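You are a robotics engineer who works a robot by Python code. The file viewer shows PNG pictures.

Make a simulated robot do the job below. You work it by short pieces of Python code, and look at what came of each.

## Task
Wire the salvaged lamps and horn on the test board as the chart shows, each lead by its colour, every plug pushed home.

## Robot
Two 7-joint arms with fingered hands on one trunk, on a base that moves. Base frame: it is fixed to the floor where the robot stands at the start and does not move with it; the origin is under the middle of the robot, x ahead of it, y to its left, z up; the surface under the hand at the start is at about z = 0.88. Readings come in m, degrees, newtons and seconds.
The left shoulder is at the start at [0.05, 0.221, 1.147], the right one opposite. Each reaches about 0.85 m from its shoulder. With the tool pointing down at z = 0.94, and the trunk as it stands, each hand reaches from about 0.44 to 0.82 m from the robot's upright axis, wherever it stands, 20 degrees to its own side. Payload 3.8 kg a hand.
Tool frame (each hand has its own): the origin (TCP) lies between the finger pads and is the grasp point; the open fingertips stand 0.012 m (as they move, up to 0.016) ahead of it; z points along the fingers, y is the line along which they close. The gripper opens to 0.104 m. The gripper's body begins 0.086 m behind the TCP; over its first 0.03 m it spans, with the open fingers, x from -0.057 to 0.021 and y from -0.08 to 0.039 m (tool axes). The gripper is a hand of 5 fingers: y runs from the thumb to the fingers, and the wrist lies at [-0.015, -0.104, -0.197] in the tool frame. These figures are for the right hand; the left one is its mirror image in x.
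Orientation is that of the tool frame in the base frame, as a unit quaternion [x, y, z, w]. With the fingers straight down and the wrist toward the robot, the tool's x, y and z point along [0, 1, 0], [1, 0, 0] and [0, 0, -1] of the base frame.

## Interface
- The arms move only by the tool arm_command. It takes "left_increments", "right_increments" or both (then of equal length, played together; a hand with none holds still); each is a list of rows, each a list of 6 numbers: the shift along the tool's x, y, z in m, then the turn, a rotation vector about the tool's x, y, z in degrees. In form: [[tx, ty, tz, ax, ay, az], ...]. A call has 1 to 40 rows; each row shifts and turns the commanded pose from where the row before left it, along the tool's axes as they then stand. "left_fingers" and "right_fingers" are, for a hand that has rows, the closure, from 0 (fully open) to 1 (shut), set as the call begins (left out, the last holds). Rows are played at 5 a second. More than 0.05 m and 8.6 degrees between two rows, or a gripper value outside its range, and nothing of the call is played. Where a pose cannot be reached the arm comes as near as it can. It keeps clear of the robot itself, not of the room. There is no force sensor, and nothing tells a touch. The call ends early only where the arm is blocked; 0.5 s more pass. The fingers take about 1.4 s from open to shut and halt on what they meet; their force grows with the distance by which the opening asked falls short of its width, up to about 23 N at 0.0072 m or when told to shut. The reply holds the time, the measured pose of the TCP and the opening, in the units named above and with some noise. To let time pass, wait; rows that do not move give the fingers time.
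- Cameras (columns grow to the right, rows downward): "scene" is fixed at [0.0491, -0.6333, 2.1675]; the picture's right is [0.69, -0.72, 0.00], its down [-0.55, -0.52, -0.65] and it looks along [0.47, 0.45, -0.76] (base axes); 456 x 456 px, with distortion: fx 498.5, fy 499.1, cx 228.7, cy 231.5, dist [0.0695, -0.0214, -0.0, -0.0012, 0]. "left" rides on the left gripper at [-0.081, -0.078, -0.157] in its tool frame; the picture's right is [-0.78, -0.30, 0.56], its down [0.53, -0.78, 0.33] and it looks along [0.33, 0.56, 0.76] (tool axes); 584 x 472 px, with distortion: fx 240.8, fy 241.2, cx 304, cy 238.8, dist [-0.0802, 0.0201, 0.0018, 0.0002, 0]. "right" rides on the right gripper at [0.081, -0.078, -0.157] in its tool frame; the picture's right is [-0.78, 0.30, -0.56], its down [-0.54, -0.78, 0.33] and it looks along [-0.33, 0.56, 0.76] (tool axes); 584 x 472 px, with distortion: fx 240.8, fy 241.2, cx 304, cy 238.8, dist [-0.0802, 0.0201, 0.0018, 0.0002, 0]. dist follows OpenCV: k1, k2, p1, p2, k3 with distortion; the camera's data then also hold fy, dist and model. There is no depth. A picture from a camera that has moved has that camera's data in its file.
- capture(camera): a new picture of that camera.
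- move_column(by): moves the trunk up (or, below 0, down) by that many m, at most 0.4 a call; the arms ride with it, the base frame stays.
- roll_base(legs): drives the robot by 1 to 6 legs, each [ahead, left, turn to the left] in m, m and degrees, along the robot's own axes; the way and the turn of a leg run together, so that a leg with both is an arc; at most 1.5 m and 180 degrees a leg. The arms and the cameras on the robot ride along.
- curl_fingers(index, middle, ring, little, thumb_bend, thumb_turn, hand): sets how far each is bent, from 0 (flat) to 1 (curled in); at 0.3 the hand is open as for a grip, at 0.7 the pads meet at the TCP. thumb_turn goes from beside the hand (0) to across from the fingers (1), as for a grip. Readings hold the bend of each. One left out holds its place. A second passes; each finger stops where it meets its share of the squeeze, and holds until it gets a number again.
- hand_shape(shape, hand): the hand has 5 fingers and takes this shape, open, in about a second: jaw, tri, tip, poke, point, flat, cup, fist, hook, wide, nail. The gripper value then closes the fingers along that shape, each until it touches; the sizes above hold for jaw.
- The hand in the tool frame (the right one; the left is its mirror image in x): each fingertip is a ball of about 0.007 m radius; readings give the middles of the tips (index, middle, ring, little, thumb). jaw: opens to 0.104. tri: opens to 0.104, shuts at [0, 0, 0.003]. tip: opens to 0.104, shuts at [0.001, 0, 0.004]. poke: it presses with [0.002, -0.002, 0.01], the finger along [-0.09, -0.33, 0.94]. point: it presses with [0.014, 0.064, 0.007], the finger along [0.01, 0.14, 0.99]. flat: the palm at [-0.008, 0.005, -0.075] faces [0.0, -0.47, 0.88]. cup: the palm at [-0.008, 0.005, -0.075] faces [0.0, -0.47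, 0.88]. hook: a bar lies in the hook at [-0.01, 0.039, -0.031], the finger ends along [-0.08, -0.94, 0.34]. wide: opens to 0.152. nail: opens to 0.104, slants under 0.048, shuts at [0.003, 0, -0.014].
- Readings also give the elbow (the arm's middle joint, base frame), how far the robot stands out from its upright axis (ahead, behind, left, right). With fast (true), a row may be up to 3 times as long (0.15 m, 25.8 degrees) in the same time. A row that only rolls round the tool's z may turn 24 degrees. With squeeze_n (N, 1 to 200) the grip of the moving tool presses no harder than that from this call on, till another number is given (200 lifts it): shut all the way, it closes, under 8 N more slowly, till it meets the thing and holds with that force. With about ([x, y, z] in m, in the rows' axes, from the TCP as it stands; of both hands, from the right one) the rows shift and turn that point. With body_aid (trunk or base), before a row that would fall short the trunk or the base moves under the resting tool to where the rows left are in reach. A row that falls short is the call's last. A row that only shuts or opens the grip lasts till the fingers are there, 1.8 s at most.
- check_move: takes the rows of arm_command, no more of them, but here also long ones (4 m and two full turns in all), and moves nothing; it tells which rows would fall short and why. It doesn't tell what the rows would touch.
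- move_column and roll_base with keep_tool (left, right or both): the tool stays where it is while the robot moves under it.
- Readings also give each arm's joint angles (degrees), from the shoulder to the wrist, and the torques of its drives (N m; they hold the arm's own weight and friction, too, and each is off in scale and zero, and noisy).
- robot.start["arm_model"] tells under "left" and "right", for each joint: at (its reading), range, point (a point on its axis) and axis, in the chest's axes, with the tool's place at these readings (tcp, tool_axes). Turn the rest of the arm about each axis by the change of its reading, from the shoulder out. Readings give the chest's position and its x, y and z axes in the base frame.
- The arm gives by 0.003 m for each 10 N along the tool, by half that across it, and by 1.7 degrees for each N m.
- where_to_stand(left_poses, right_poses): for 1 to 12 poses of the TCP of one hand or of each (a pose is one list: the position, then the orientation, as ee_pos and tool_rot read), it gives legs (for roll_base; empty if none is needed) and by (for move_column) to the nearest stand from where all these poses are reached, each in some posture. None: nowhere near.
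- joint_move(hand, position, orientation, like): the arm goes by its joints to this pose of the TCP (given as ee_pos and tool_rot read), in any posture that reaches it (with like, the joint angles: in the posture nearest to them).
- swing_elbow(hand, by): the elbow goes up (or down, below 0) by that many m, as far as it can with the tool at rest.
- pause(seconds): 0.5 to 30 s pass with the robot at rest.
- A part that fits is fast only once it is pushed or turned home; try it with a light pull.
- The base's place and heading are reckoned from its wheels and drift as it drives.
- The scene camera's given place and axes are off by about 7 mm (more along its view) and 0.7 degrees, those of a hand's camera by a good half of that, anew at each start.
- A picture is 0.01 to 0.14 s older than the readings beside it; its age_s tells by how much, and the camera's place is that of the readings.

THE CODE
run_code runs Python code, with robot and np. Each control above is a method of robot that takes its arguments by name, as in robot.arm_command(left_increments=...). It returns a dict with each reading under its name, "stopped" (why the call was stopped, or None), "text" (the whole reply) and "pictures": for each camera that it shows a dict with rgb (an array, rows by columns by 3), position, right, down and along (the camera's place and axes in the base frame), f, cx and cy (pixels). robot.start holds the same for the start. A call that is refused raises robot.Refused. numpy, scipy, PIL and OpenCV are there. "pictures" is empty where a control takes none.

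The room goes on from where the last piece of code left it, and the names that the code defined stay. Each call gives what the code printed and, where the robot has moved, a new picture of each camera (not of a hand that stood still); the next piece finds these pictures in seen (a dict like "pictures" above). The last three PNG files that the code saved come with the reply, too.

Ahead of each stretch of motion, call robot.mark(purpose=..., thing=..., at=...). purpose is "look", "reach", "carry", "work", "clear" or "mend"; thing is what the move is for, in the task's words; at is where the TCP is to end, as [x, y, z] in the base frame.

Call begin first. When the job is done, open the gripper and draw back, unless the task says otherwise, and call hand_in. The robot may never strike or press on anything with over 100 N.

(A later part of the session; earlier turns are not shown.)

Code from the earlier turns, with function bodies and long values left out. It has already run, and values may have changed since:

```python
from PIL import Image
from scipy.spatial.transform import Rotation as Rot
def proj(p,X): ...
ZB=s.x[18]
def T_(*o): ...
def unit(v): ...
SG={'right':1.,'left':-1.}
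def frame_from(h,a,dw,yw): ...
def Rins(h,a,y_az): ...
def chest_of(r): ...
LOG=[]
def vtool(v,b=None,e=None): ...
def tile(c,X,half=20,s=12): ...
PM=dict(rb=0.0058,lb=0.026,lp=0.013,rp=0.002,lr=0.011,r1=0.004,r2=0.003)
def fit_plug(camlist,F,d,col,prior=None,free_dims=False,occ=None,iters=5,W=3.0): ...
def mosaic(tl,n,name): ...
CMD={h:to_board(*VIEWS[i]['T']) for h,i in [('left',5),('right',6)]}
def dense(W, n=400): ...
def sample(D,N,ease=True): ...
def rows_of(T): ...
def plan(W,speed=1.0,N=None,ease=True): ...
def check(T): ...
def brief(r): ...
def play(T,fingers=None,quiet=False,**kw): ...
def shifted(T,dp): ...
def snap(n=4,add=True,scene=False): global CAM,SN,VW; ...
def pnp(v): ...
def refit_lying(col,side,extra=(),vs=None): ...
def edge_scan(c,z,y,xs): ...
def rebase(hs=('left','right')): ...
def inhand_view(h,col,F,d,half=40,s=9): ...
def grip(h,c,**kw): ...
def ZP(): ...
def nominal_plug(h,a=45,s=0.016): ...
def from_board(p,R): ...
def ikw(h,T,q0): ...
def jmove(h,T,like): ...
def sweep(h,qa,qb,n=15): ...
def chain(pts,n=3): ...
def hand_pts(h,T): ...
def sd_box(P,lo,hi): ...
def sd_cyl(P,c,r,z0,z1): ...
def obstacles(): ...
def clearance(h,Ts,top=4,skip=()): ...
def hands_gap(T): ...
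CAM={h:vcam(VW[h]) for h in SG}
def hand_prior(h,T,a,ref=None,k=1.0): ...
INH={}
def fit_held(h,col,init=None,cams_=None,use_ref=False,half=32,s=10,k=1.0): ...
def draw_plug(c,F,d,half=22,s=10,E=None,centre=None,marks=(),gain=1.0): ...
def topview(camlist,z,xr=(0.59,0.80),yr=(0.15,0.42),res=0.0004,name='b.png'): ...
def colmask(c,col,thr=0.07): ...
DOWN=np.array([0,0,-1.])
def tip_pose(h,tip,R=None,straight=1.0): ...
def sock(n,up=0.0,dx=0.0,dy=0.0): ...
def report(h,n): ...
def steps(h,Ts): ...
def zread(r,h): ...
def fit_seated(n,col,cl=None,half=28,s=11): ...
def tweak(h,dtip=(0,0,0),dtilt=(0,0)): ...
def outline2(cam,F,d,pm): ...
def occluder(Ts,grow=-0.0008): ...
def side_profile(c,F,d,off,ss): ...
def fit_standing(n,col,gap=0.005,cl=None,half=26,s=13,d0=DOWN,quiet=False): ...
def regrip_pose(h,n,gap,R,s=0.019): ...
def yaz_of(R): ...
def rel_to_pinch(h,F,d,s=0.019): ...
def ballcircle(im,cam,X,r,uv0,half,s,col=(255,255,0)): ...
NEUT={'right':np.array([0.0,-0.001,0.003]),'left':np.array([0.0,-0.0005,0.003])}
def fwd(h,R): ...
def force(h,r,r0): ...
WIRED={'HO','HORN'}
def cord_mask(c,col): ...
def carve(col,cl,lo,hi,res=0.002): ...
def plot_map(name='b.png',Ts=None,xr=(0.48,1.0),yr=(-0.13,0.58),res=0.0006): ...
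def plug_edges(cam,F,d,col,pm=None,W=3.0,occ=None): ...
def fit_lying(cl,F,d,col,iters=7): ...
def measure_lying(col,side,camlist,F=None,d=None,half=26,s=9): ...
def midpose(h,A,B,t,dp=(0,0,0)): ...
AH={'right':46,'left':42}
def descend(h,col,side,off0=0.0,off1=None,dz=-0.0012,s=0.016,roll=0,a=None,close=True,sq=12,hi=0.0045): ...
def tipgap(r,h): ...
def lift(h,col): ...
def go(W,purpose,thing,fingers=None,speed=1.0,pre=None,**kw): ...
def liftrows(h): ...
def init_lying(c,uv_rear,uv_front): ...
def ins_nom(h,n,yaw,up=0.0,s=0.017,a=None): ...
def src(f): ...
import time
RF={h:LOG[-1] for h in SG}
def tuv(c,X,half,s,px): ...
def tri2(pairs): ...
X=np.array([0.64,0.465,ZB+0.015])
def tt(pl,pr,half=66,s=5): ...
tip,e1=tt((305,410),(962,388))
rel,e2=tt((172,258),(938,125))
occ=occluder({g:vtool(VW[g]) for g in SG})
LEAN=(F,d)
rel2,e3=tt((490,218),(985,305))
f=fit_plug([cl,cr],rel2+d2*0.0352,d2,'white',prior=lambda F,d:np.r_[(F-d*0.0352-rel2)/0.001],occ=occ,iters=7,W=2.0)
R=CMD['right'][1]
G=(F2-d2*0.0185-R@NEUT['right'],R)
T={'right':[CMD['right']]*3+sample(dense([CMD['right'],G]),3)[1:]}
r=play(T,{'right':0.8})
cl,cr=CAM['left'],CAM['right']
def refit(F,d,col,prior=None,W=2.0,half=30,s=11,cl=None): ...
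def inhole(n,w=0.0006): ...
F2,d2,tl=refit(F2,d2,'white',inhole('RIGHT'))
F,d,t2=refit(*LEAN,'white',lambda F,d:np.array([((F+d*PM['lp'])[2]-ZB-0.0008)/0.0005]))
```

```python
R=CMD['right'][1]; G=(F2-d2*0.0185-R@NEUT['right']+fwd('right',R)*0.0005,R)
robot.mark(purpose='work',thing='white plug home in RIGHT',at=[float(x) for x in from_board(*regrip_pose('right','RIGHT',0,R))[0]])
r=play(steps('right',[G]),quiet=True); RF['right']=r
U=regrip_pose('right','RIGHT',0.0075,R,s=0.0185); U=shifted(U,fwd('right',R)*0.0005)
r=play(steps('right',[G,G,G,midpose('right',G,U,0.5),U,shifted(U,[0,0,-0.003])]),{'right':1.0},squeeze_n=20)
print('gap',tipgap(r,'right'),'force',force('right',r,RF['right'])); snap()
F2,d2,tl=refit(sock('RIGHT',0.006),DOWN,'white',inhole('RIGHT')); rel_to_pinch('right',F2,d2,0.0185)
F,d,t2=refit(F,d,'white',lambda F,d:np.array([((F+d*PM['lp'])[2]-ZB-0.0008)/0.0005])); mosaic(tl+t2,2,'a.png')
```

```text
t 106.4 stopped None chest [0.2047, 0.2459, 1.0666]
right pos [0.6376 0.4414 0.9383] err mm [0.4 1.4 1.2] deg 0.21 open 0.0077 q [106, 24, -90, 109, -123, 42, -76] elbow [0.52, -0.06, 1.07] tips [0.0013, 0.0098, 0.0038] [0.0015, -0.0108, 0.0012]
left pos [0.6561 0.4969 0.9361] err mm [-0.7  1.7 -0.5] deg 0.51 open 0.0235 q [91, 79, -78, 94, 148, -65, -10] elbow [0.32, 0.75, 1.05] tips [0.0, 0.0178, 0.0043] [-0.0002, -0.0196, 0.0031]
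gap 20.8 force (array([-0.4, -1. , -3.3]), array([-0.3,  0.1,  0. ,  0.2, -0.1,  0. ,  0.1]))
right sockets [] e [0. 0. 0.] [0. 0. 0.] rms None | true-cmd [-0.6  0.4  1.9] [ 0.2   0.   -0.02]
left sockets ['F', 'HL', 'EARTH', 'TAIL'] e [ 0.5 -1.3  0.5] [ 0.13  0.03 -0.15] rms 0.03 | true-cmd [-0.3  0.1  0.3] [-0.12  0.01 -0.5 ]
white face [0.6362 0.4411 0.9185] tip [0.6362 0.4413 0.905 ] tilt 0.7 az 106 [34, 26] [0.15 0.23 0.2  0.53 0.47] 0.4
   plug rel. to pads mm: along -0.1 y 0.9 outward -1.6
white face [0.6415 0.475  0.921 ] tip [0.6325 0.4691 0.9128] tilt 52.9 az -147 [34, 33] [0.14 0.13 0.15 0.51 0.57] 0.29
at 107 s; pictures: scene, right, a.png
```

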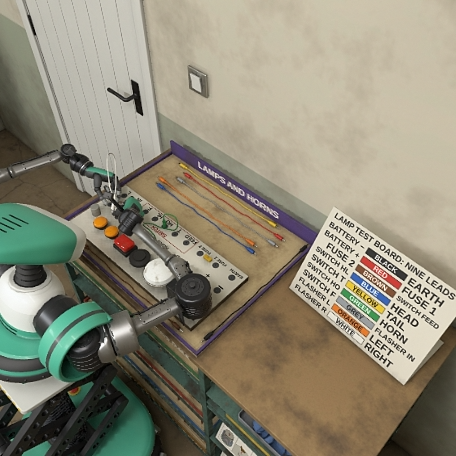

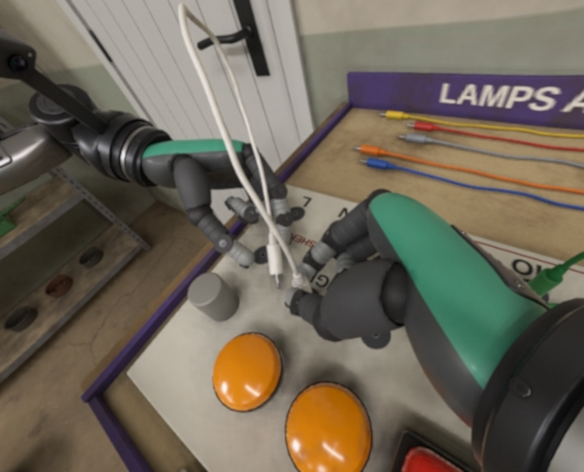

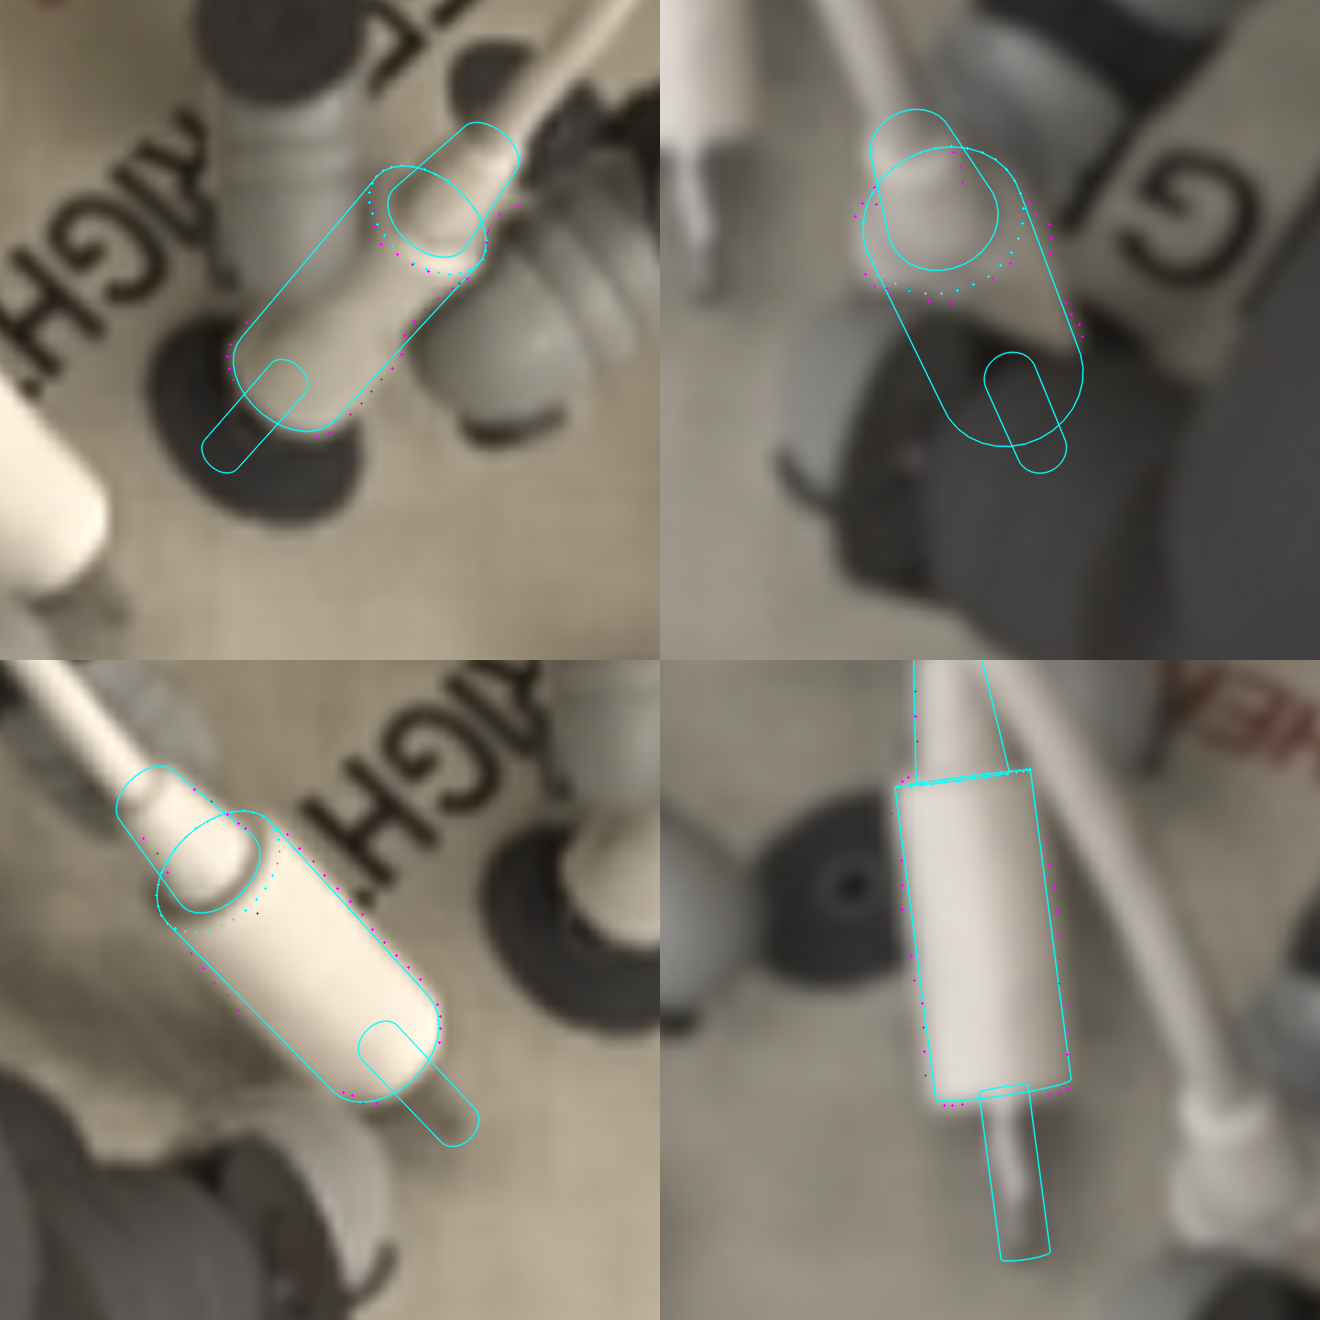

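```python
def press(h,dz,back=0.002,n=4,lat=(0,0,0)):
    P=CMD[h]; D=-fwd(h,P[1])*back+np.array([0,0,-dz])+np.array(lat,float)
    return [shifted(P,D*(i+1)/n) for i in range(n)]
r=play(steps('right',press('right',0.015)),quiet=True)
print('gap',tipgap(r,'right'),'force',force('right',r,RF['right'])); snap(add=False)
F2,d2,tl=refit(sock('RIGHT',0.002),DOWN,'white',inhole('RIGHT')); rel_to_pinch('right',F2,d2,0.0185); print('gap mm',(F2[2]-ZB)*1e3); mosaic(tl,2,'a.png')
```

```text
gap 20.3 force (array([ -2.5,  -4.2, -14.8]), array([-0.1,  0.2, -0.2,  0.2, -0.1, -0. ,  0.1]))
right sockets [] e [0. 0. 0.] [0. 0. 0.] rms None | true-cmd [-0.7  1.4  8.5] [ 0.65 -0.45  0.08]
left sockets ['F', 'HL', 'EARTH'] e [ 0.9 -0.1  0.2] [ 0.15 -0.01 -0.13] rms 0.04 | true-cmd [-0.9  0.4  0.7] [-0.1  -0.04 -0.5 ]
white face [0.6364 0.4408 0.9115] tip [0.6364 0.4408 0.898 ] tilt 0.4 az 49 [39, 29] [0.16 0.27 0.21 0.56 0.48] 0.47
   plug rel. to pads mm: along -1.4 y 0.6 outward -0.8
gap mm -0.5995252459245481
at 108 s; pictures: scene, right, a.png
```

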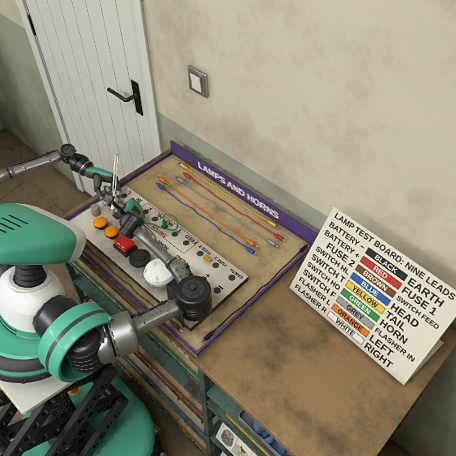

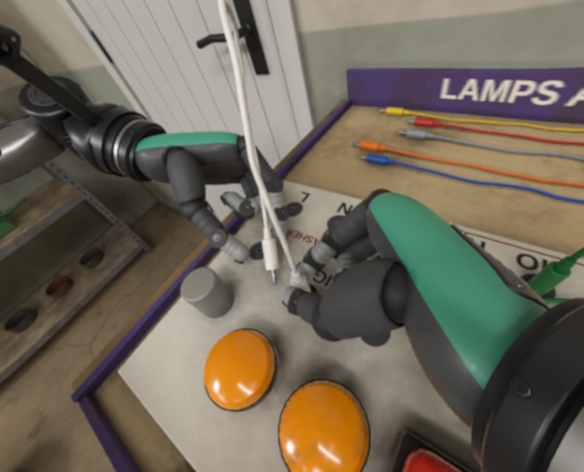

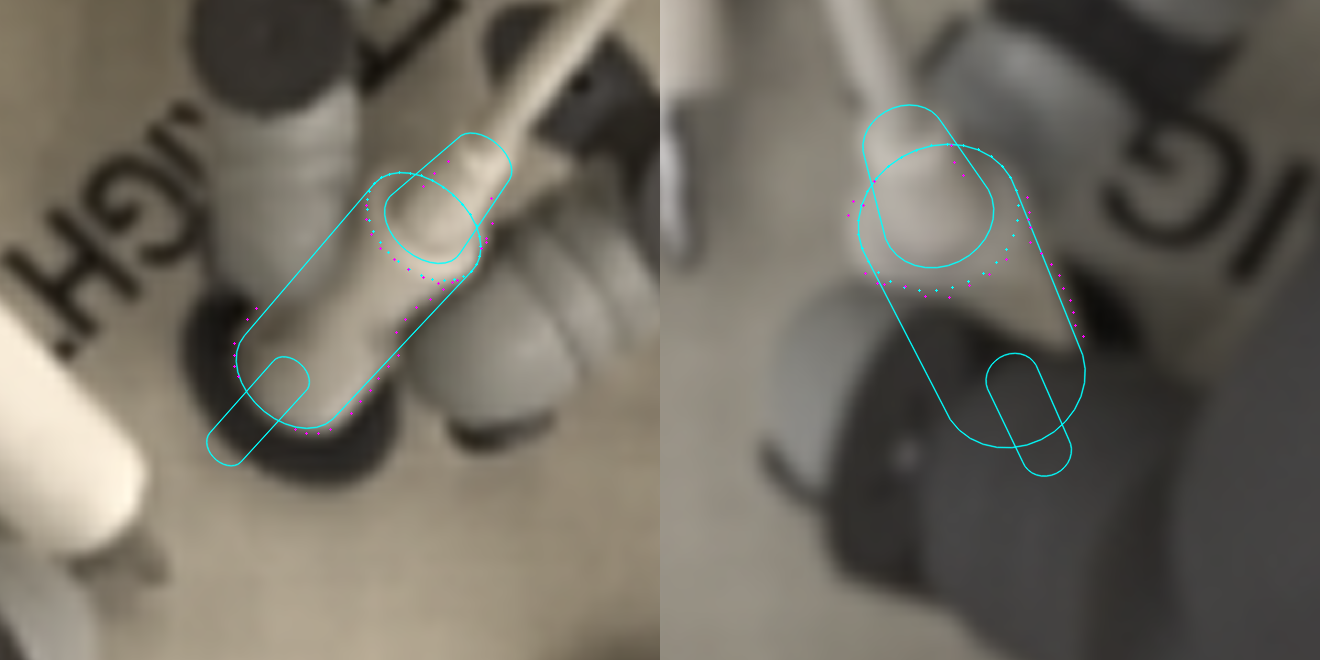

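```python
P=CMD['right']; f_=fwd('right',P[1])
r=play(steps('right',[shifted(P,f_*0.001+[0,0,0.007]),shifted(P,f_*0.002+[0,0,0.013])]),quiet=True)
print('gap',tipgap(r,'right'),'force',force('right',r,RF['right'])); snap(add=False)
F2,d2,tl=refit(sock('RIGHT',0.000),DOWN,'white',inhole('RIGHT')); print('gap mm',(F2[2]-ZB)*1e3)
onboard=lambda F,d:np.array([((F+d*PM['lp'])[2]-ZB-0.0008)/0.0005])
F,d,t2=refit(F,d,'white',onboard); mosaic(tl+t2,2,'a.png')
az=np.degrees(np.arctan2(d[1],d[0]))+90
rr=LOG[-1]; cp,cR=chest_of(rr); q0=np.radians(rr['left_joint angles'])
for a,da in [(0,0),(4,0),(8,0),(4,10),(8,10)]:
    yw=np.array([np.cos(np.radians(az+da)),np.sin(np.radians(az+da)),0]); d_=unit(d-(d@yw)*yw)
    R=frame_from('left',a,d_,yw); G=(F-d*0.019-R@NEUT['left'],R)
    Ri=Rins('left',a,-35); I=(sock('R',0.035)-Ri@NEUT['left'],Ri)
    q,e=ikw('left',G,q0); q2,e2=ikw('left',I,q)
    print(a,da,'grip',clearance('left',G,3),np.degrees(q).round(),e,'| ins',clearance('left',I,2),np.degrees(q2).round(),e2,hands_gap({'left':[G,I],'right':[CMD['right']]*2}))
    T=plan({'left':[G,I]}); print(robot.check_move(left_increments=rows_of(T['left']))['text'].split('\n')[0])
```

```text
gap 20.5 force (array([1.6, 1.5, 6.8]), array([-0.2, -0.2,  0.2,  0.2, -0.2,  0.3,  0. ]))
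right sockets [] e [0. 0. 0.] [0. 0. 0.] rms None | true-cmd [-1.3  0.7 -0.3] [-0.05  0.21 -0.12]
left sockets ['F', 'HL', 'EARTH', 'TAIL'] e [ 1.1 -0.3  1.2] [ 0.06  0.04 -0.17] rms 0.05 | true-cmd [0.4 0.6 0.5] [-0.13  0.02 -0.5 ]
white face [0.6362 0.4416 0.9123] tip [0.6364 0.4419 0.8988] tilt 1.5 az 55 [38, 29] [0.16 0.25 0.22 0.56 0.5 ] 0.49
gap mm 0.20000371365136438
white face [0.6417 0.4754 0.9209] tip [0.6329 0.4691 0.9128] tilt 53.2 az -145 [38, 39] [0.16 0.14 0.14 0.45 0.52] 0.34
0 0 grip [(5, 'board', 'little'), (25, 'tray', 'little'), (33, 'can', 'thumb')] [ 94.  61. -78.  75. 146. -90. -22.] 0.0 | ins [(27, 'board', 'index'), (29, 'can', 'thumb')] [109.  82. -78. 120.  96. -67.   4.] 0.0 (0.017, 0, 'index', 'index')
every row is in reach
4 0 grip [(0, 'board', 'little'), (21, 'tray', 'little'), (33, 'can', 'thumb')] [ 93.  60. -78.  73. 148. -91. -21.] 0.0 | ins [(27, 'board', 'index'), (30, 'can', 'thumb')] [109.  82. -79. 117. 100. -66.   2.] 0.0 (0.017, 0, 'index', 'index')
every row is in reach
8 0 grip [(-4, 'board', 'little'), (17, 'tray', 'little'), (33, 'can', 'thumb')] [ 93.  59. -79.  70. 151. -93. -21.] 0.0 | ins [(27, 'board', 'index'), (30, 'can', 'thumb')] [108.  81. -79. 115. 104. -66.   1.] 0.0 (0.017, 0, 'index', 'index')
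every row is in reach
4 10 grip [(1, 'board', 'little'), (21, 'tray', 'little'), (32, 'can', 'thumb')] [ 92.  68. -78.  82. 149. -80. -17.] 0.0 | ins [(27, 'board', 'index'), (30, 'can', 'thumb')] [108.  82. -78. 117. 100. -66.   2.] 0.0 (0.019, 0, 'index', 'index')
every row is in reach
8 10 grip [(-3, 'board', 'little'), (17, 'tray', 'little'), (32, 'can', 'thumb')] [ 91.  67. -78.  80. 152. -82. -17.] 0.0 | ins [(27, 'board', 'index'), (30, 'can', 'thumb')] [108.  81. -79. 115. 104. -66.   1.] 0.0 (0.019, 0, 'index', 'index')
every row is in reach
at 110 s; pictures: scene, right, a.png
```

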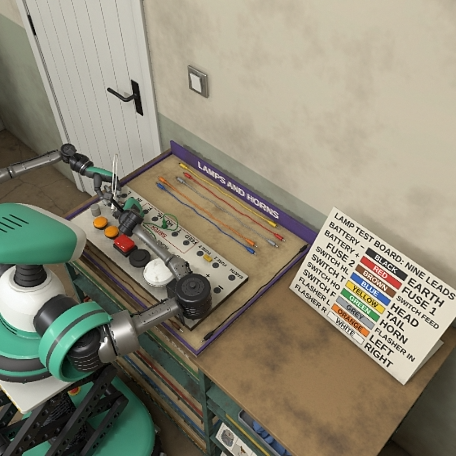

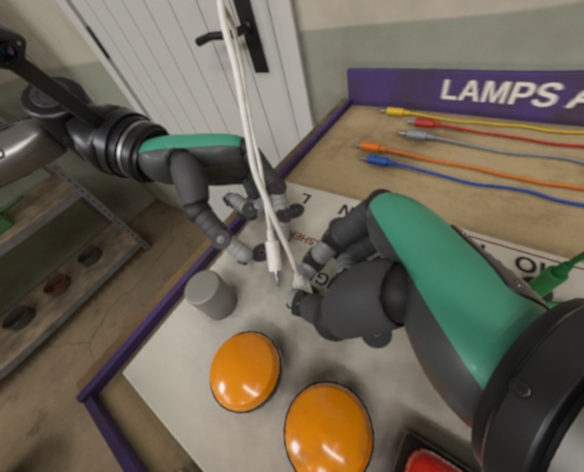

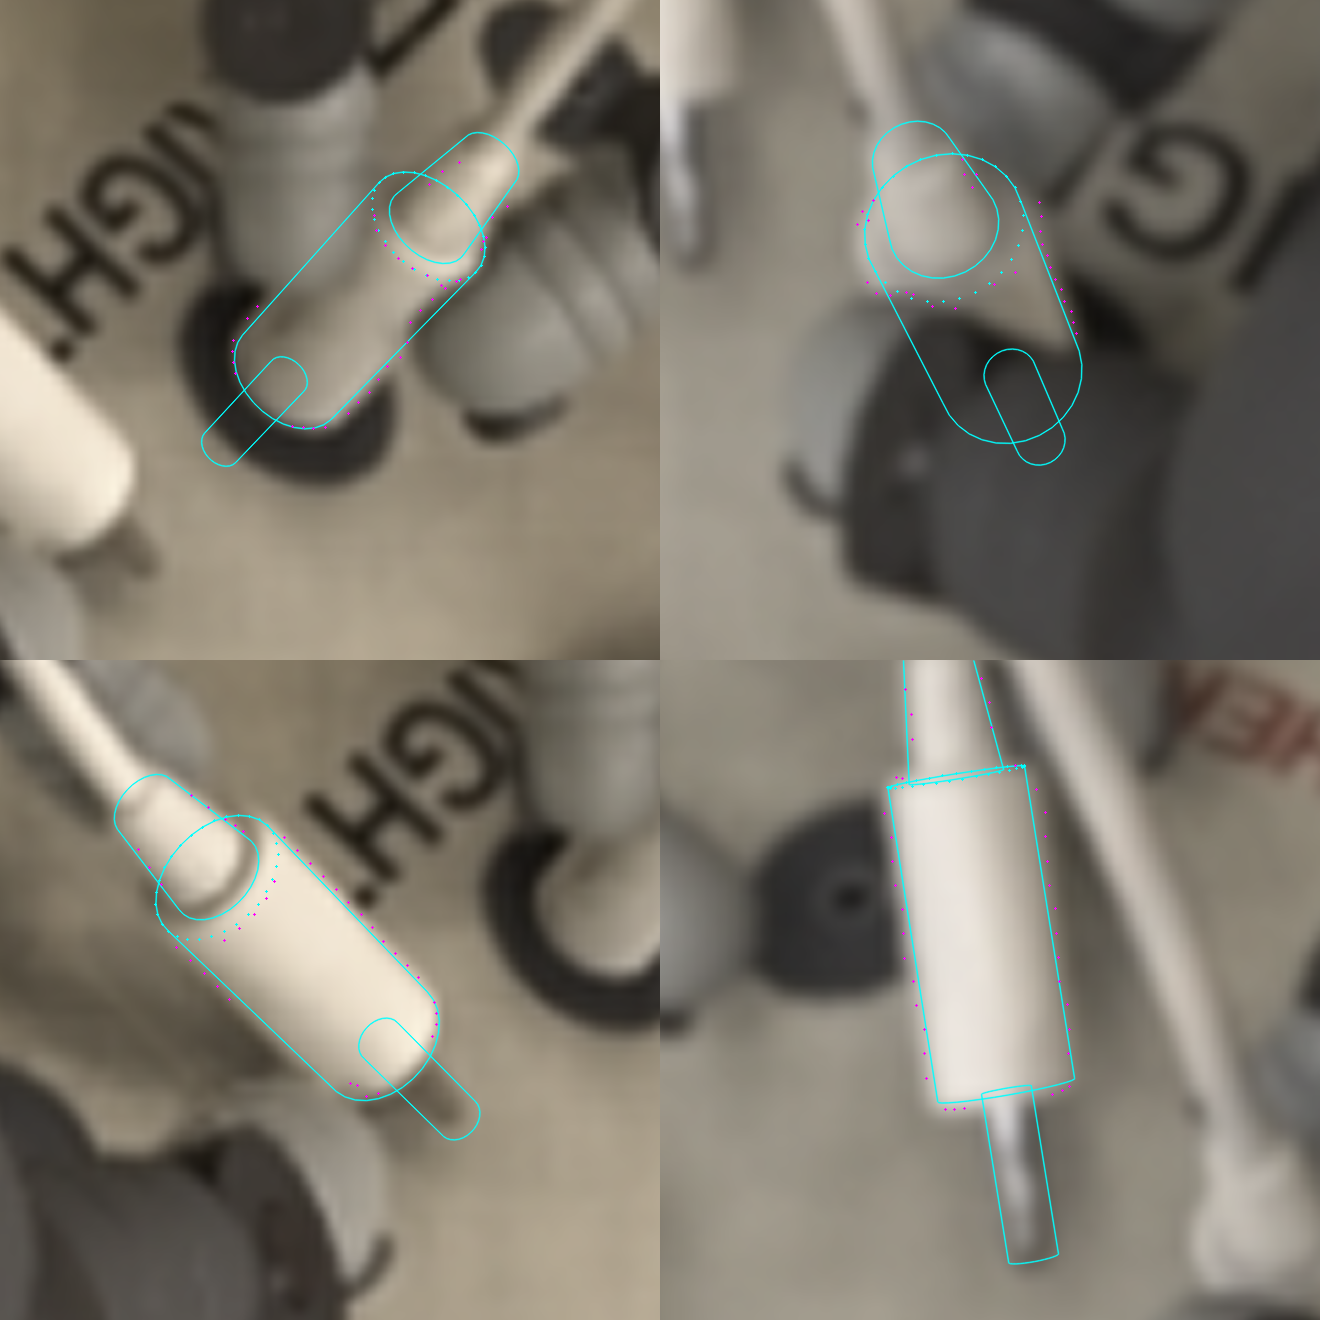

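```python
WIRED.add('RIGHT'); AH['left']=1
da=4; yw=np.array([np.cos(np.radians(az+da)),np.sin(np.radians(az+da)),0]); d_=unit(d-(d@yw)*yw)
R=frame_from('left',1,d_,yw); G=(F-d*0.019-R@NEUT['left'],R)
P=CMD['right']; f_=fwd('right',P[1])
Wr=[shifted(P,-f_*0.010+[0,0,0.003]),shifted(P,-f_*0.024+[0.004,0,0.030])]
T=plan({'left':[G],'right':Wr},N=5)
T={h:[T[h][0]]*2+T[h][1:] for h in T}
print({h:clearance(h,T[h][3:],3,skip=('plug RIGHT',)) for h in T},hands_gap(T)); r=check(T)
tp=np.array(LOG[-1]['left_fingertips'])[[0,4]]
for p,Rr in T['left']:
    Q=p+tp@Rr.T-F; print((np.linalg.norm(Q-np.outer(Q@d,d),axis=1)*1e3).round(1),end=' ')
robot.mark(purpose='mend',thing='white lead: take the loose left plug anew',at=[float(x) for x in from_board(*G)[0]])
r=play(T,{'right':0.8}); snap()
F,d,t2=refit(F,d,'white',onboard); rel_to_pinch('left',F,d,0.019); mosaic(t2,2,'a.png')
```

```text
{'left': [(4, 'board', 'little', 3), (24, 'tray', 'little', 3), (31, 'can', 'thumb', 0)], 'right': [(-2, 'cord green', 'palm', 0), (17, 'board', 'little', 0), (30, 'indL', 'thumb', 0)]} (0.031, 0, 'index', 'index')
every row is in reach
left fingertips at the last pose, as now bent (base frame): [[0.664, 0.467, 0.932], [0.687, 0.513, 0.954], [0.697, 0.525, 0.946], [0.706, 0.534, 0.941], [0.641, 0.497, 0.933]]
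right fingertips at the last pose, as now bent (base frame): [[0.655, 0.42, 0.963], [0.658, 0.367, 1.0], [0.66, 0.35, 0.992], [0.661, 0.338, 0.986], [0.636, 0.413, 0.963]]
[11.9 24.2] [11.9 24.2] [12.4 23.9] [14.  22.7] [16.  21.2] [17.7 19.6] [18.3 19.1] t 112.7 stopped None chest [0.2056, 0.2456, 1.0657]
right pos [0.6485 0.4165 0.9653] err mm [ 1.2 -0.3  0.2] deg 0.21 open 0.0205 q [108, 28, -88, 110, -115, 42, -82] elbow [0.52, -0.08, 1.08] tips [0.0002, 0.017, 0.0044] [0.0003, -0.0194, 0.0025]
left pos [0.656  0.4846 0.9338] err mm [-0.3 -0.7 -0.2] deg 0.35 open 0.0235 q [92, 64, -76, 78, 146, -86, -20] elbow [0.39, 0.72, 1.03] tips [0.0, 0.0178, 0.0043] [-0.0002, -0.0196, 0.0031]
right sockets ['TAIL'] e [-0.1  0.5 -0.1] [ 0.01  0.   -0.01] rms 0.0 | true-cmd [0.8 0.4 0.5] [ 0.01 -0.02 -0.13]
left sockets ['F', 'HL', 'LEFT', 'TAIL'] e [-0.1  0.6  0.5] [ 0.    0.08 -0.04] rms 0.07 | true-cmd [-0.5  0.1  0.5] [-0.32 -0.08 -0.11]
white face [0.6403 0.472  0.9218] tip [0.6296 0.4651 0.9175] tilt 71.4 az -148 [13, 28] [0.25 0.15 0.26 0.68 0.96] 0.59
   plug rel. to pads mm: along 1.3 y 3.2 outward -4.6
at 113 s; pictures: scene, right, left, a.png
```

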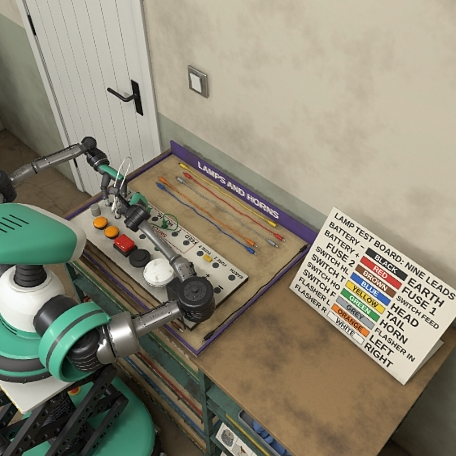

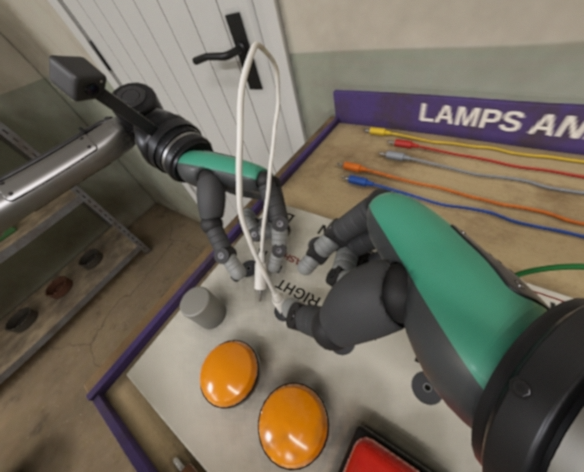

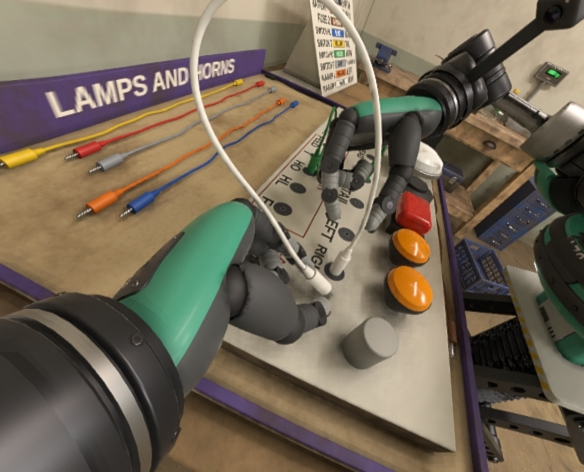

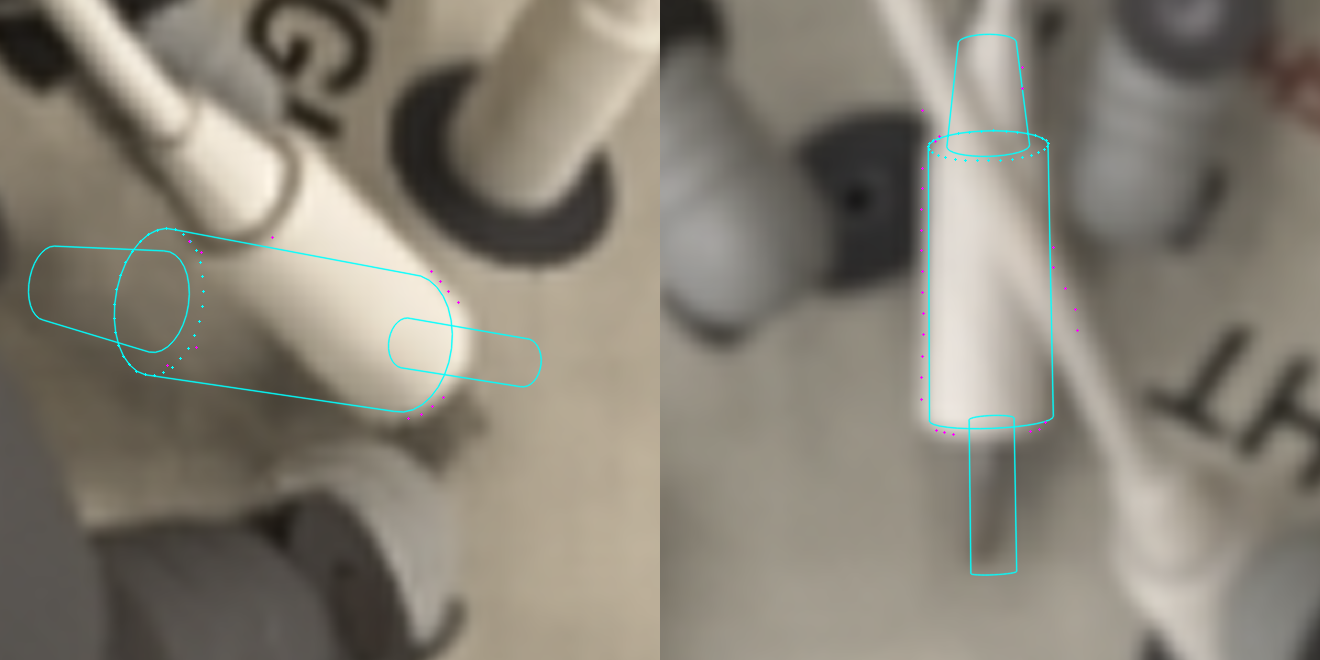

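```python
X=F-d*0.008; cl,cr=CAM['left'],CAM['right']
tip,e1=tt((465,430),(985,560),30,11); rel,e2=tt((178,115),(1000,35),30,11); print(tip,e1,rel,e2,np.linalg.norm(tip-rel))
snap(add=False)
d=unit(tip-rel); F,d,t2=refit(tip-d*PM['lp'],d,'white',lambda F,d:np.r_[(F+d*PM['lp']-tip)/0.001,(F-d*0.0352-rel)/0.001,onboard(F,d)]); rel_to_pinch('left',F,d,0.019); mosaic(t2,2,'a.png')
p,R=vtool(VW['left']); print('d in tool',(R.T@d).round(3))
```

```text
[0.6312 0.4699 0.9118] 0.07493622434304825 [0.6654 0.4802 0.9449] 0.26315380398381194 0.04869619892345957
right sockets ['TAIL'] e [-0.1  0.5 -0.1] [ 0.01  0.   -0.01] rms 0.0 | true-cmd [0.8 0.4 0.5] [ 0.01 -0.02 -0.13]
left sockets ['F', 'HL', 'LEFT', 'TAIL'] e [-0.   0.6  0.5] [ 0.    0.08 -0.04] rms 0.07 | true-cmd [-0.5  0.1  0.5] [-0.32 -0.08 -0.12]
white face [0.6401 0.4727 0.9216] tip [0.6308 0.4693 0.9124] tilt 47.4 az -160 [39, 33] [0.16 0.14 0.14 0.49 0.46] 0.51
   plug rel. to pads mm: along 0.8 y 5.1 outward 4.3
d in tool [ 0.143 -0.246  0.959]
at 113 s; pictures: a.png
```

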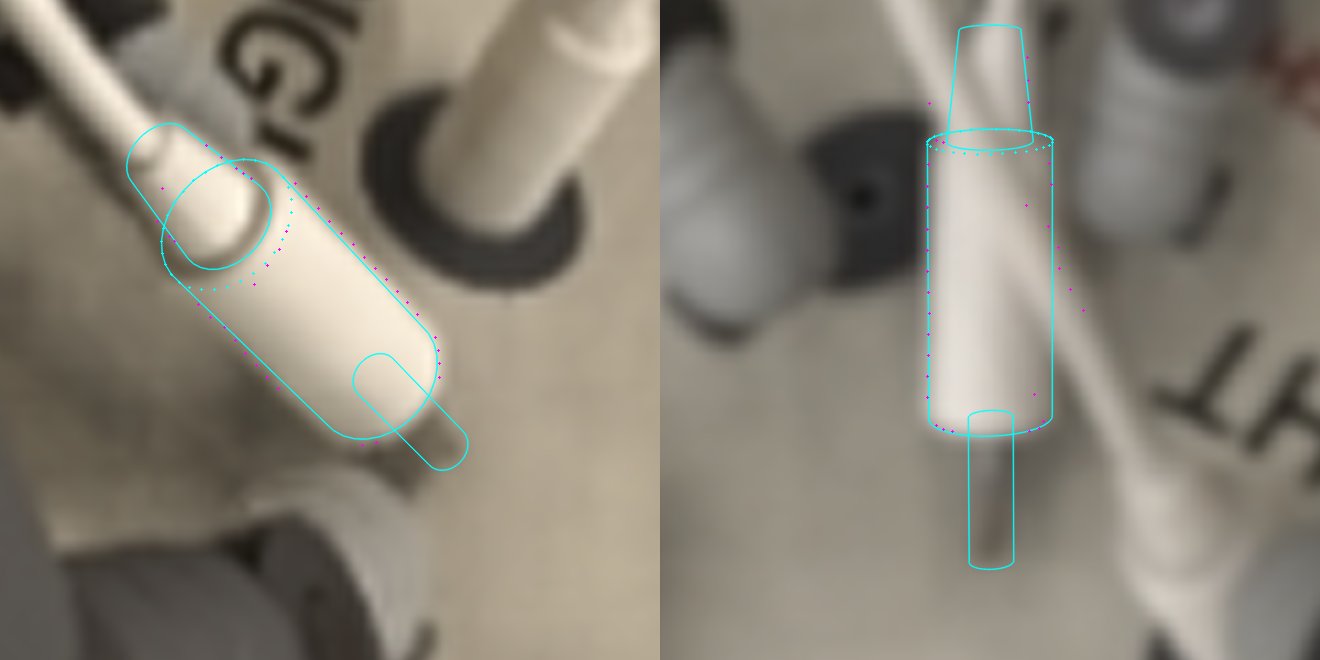

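```python
rebase(['left']); p,R=CMD['left']
n_=unit(np.cross(R[:,1],d))*SG['left']; print(n_)
ax=R[:,1]; cand=[Rot.from_rotvec(ax*np.radians(s*3)).as_matrix()@R for s in (1,-1)]; R2=max(cand,key=lambda M:M[2,2])
G=(p+R@NEUT['left']+n_*0.0038+R[:,1]*0.002+d*0.001-R2@NEUT['left'],R2); print(clearance('left',G))
r=play(steps('left',[midpose('left',CMD['left'],G,0.6),G]),quiet=True); snap(add=False)
F,d,t2=refit(F,d,'white',onboard); Xr=rel_to_pinch('left',F,d,0.018); mosaic(t2,2,'a.png')
```

```text
[-0.5436 -0.4366  0.7168]
[(3, 'board', 'little'), (24, 'tray', 'little'), (25, 'plug RIGHT', 'index'), (31, 'can', 'thumb')]
right sockets [] e [0. 0. 0.] [0. 0. 0.] rms None | true-cmd [ 0.7 -0.1  0.6] [-0.01  0.06 -0.09]
left sockets ['F', 'HL', 'HO', 'LEFT', 'TAIL', 'HEAD'] e [0.2 0.1 0.4] [ 0.18  0.05 -0.09] rms 0.06 | true-cmd [-0.   0.2  0.5] [ 0.27  0.02 -0.42]
white face [0.6399 0.4728 0.9212] tip [0.63   0.4707 0.9122] tilt 48.4 az -168 [37, 29] [0.18 0.16 0.15 0.61 0.52] 0.55
   plug rel. to pads mm: along 1.6 y 4.6 outward 0.2
at 114 s; pictures: scene, left, a.png
```

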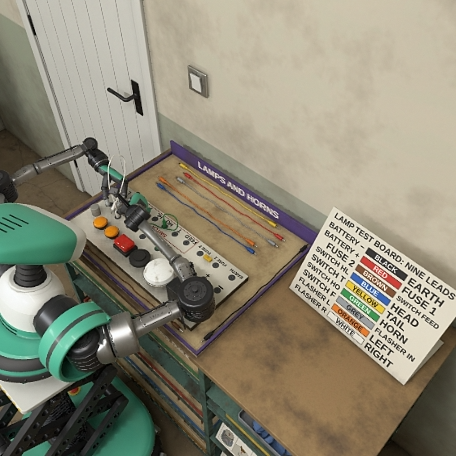

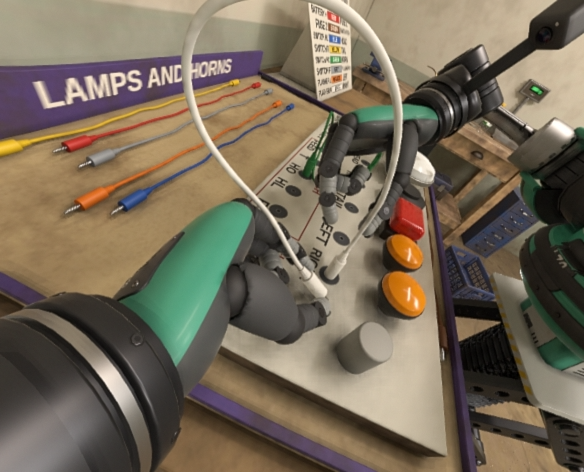

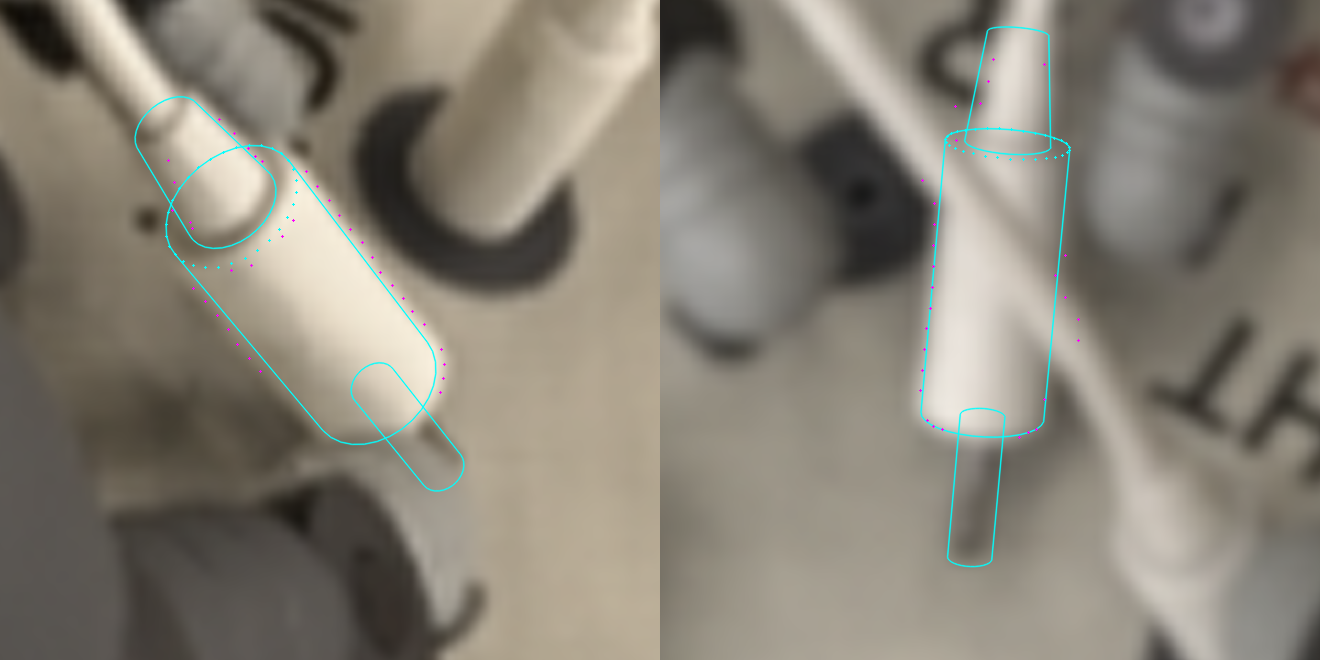

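```python
P=CMD['left']; r=play(steps('left',[P,P,P,P,shifted(P,[0,0,0.003]),shifted(P,[0.001,0.001,0.007])]),{'left':1.0},squeeze_n=14); print('gap',tipgap(r,'left'))
snap(add=False)
p,R=vtool(VW['left']); d0=unit(R@np.array([0.12,-0.1,1])); F0=p+R@NEUT['left']+d0*0.0165
F,d,t2=refit(F0,d0,'white',lambda F,d:np.array([((F-d*0.017-p-R@NEUT['left'])@R[:,1])/0.001])); Xr=rel_to_pinch('left',F,d,0.018); mosaic(t2,2,'a.png'); print((R.T@d).round(3))
```

```text
t 115.8 stopped None chest [0.2056, 0.2456, 1.0657]
right pos [0.6484 0.4166 0.9652] err mm [ 1.1 -0.2  0.1] deg 0.11 open 0.0205 q [108, 28, -88, 110, -115, 42, -82] elbow [0.52, -0.08, 1.08] tips [0.0002, 0.017, 0.0044] [0.0003, -0.0194, 0.0025]
left pos [0.6556 0.4816 0.9417] err mm [ 0.3 -1.3 -1.8] deg 0.32 open 0.005 q [92, 63, -76, 77, 148, -87, -18] elbow [0.4, 0.72, 1.03] tips [-0.0011, 0.0067, 0.004] [-0.0004, -0.0121, 0.0026]
gap 18.9
right sockets [] e [0. 0. 0.] [0. 0. 0.] rms None | true-cmd [ 0.8 -0.1  0.5] [-0.01  0.07 -0.09]
left sockets ['F', 'HL', 'HO', 'LEFT', 'TAIL'] e [0.2 0.9 0.9] [ 0.1   0.05 -0.17] rms 0.07 | true-cmd [-0.5 -0.2 -0.4] [ 0.21  0.01 -0.42]
white face [0.6415 0.4764 0.9309] tip [0.6322 0.4718 0.9222] tilt 49.8 az -153 [30, 27] [0.28 0.26 0.26 0.79 0.73] 0.66
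   plug rel. to pads mm: along -1.8 y -0.1 outward -0.2
[ 0.136 -0.16   0.978]
at 116 s; pictures: scene, left, a.png
```

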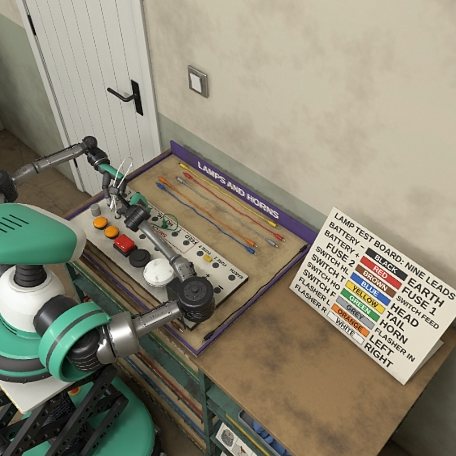

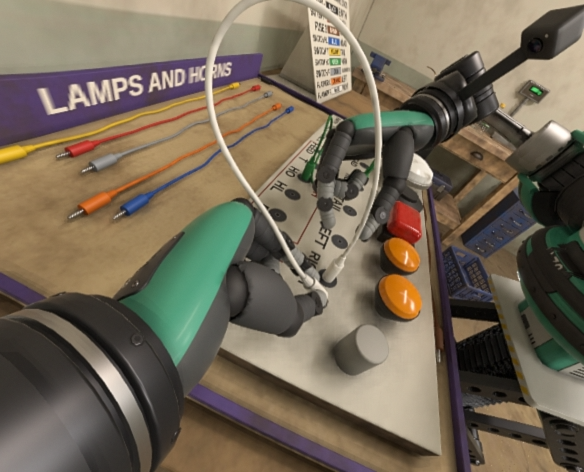

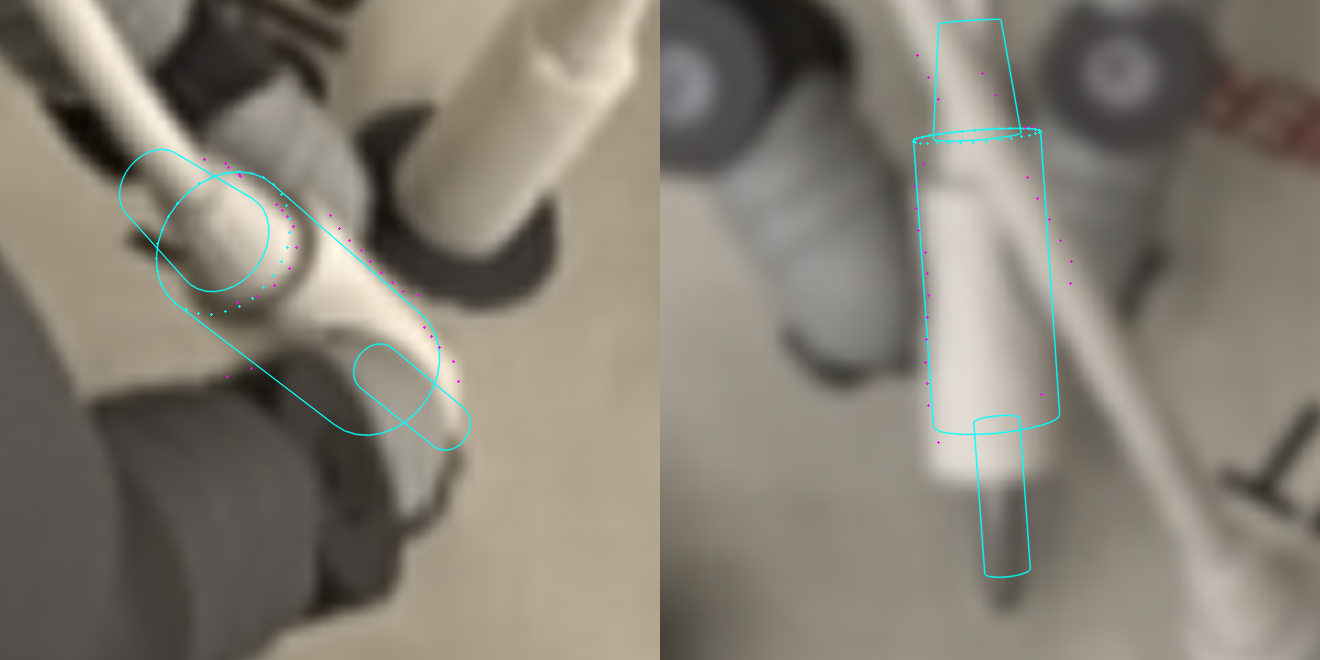

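```python
X=F-d*0.008; cl,cr=CAM['left'],CAM['right']
rear,e1=tt((245,250),(987,187),30,11); print(rear,e1)
tipuv=tuv(cr,X,30,11,(1005-660,600))
def pr(F,d): return np.r_[(F-d*PM['lb']-rear)/0.001,(proj(cr,F+d*PM['lp'])-tipuv)/0.7]
F,d,t2=refit(rear+d*PM['lb'],d,'white',pr); Xr=rel_to_pinch('left',F,d,0.018); mosaic(t2,2,'a.png'); print((R.T@d).round(3),(R.T@(F-p)).round(4),(R.T@(F-d*PM['lb']-p)).round(4))
print(robot.check_move(left_increments=[[0]*6])['text'])
```

```text
[0.6562 0.4827 0.9444] 0.3369467100730219
white face [0.6385 0.4763 0.9275] tip [0.6295 0.4726 0.918 ] tilt 45.6 az -158 [27, 36] [0.18 0.22 0.24 0.58 0.52] 0.54
   plug rel. to pads mm: along 2.6 y -1.0 outward 0.5
[ 0.216 -0.207  0.954] [ 0.0039 -0.0052  0.0226] [-0.0015  0.     -0.0014]
every row is in reach
left fingertips at the last pose, as now bent (base frame): [[0.656, 0.472, 0.942], [0.695, 0.515, 0.968], [0.704, 0.528, 0.957], [0.712, 0.534, 0.95], [0.645, 0.488, 0.942]]
at 116 s; pictures: scene, a.png
```

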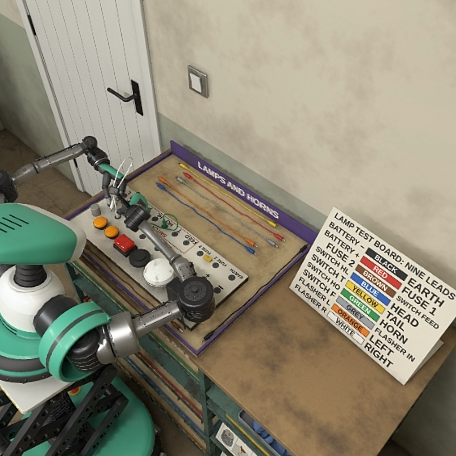

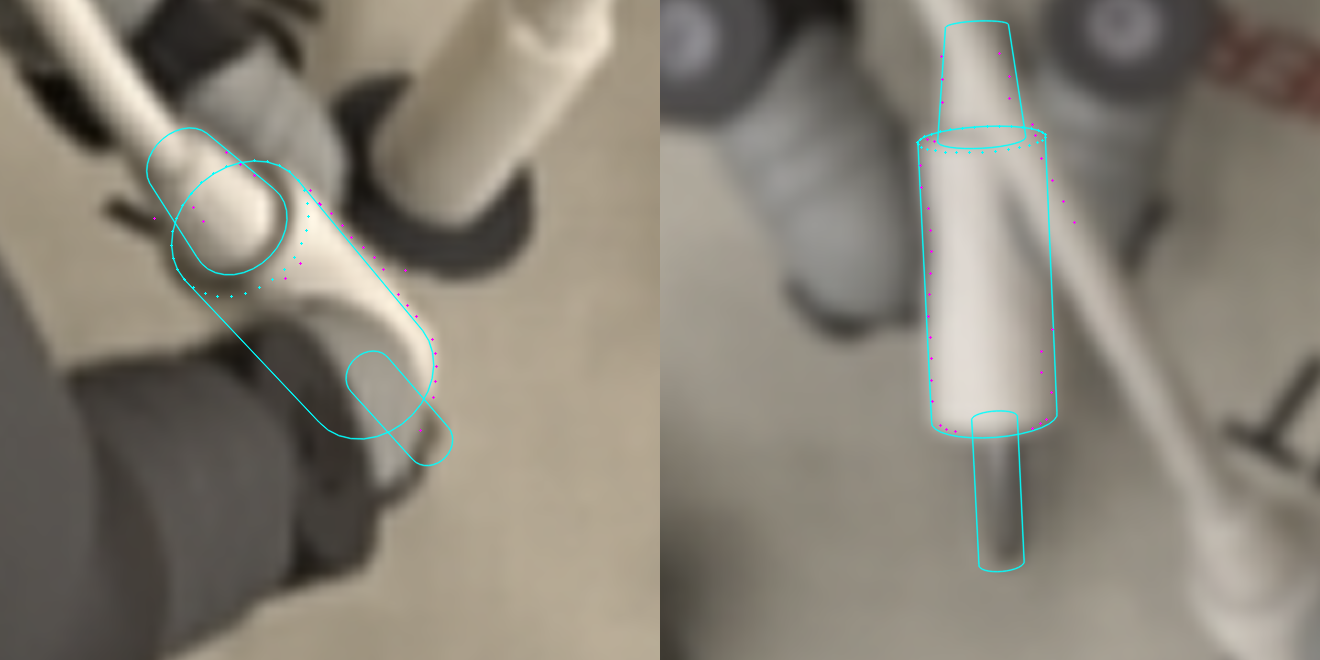

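```python
rebase(['left']); p,R=CMD['left']; INH['left']=(R.T@(F-p),R.T@d); AH['left']=13
def yawed(h,tip,yaz):
    _,R2=tip_pose(h,tip); R3=Rot.from_euler('z',yaz-yaz_of(R2),degrees=True).as_matrix()@R2
    return tip_pose(h,tip,R=R3)
G=yawed('left',sock('R',0.005),-30); M=midpose('left',CMD['left'],G,0.55,dp=(0,0,0.010))
print(G[1].round(2))
r=go({'left':[M,shifted(G,[0,0,0.004]),G]},'carry','white lead left plug to R')
snap(); tl=fit_held('left','white',use_ref=True,k=3,half=30,s=11); report('left','R'); mosaic(tl,2,'a.png')
```

```text
[[ 0.53  0.85  0.06]
 [ 0.82 -0.49 -0.29]
 [-0.22  0.21 -0.95]]
rows 10 {'left': [(29, 'board', 'thumb', 7), (29, 'can', 'thumb', 7), (34, 'plug RIGHT', 'index', 0)]}
hands (0.038, 0, 'index', 'index')
t 118.2 stopped None chest [0.2056, 0.2457, 1.0657]
right pos [0.6484 0.4167 0.9652] err mm [ 1.1 -0.1  0.1] deg 0.11 open 0.0205 q [108, 28, -88, 110, -115, 42, -82] elbow [0.52, -0.08, 1.08] tips [0.0002, 0.017, 0.0044] [0.0003, -0.0194, 0.0025]
left pos [0.657  0.507  0.9539] err mm [ 0.6 -0.2 -0.2] deg 0.5 open 0.005 q [97, 91, -72, 120, 109, -50, -1] elbow [0.27, 0.76, 1.06] tips [-0.0011, 0.0067, 0.004] [-0.0004, -0.0121, 0.0026]
right sockets ['L', 'R'] e [-0.3 -0.1  0.6] [ 0.02  0.   -0.04] rms 0.03 | true-cmd [ 0.4 -0.2  1.1] [ 0.    0.07 -0.13]
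left sockets ['IN', 'HL', 'R', 'LEFT', 'TAIL', 'HORN', 'HEAD', 'PLUS', 'MINUS'] e [-0.1 -0.1  0.6] [ 0.07 -0.02 -0.05] rms 0.11 | true-cmd [-0.1  0.1  0.4] [-0.18 -0.02  0.4 ]
left white tip [0.6549 0.5059 0.9173] tilt xy deg [-0.4 -0.5] | in hand: s 18.5 y 0.3 n -0.4 piv -0.8 yaw -12.1 | n [38, 39] sd [0.1 0.2 0.3 0.5 0.5] rms 0.44
    left R tip - hole mm [-0.7 -0.4  5.3] tilt [-0.4 -0.5]
at 118 s; pictures: scene, left, a.png
```

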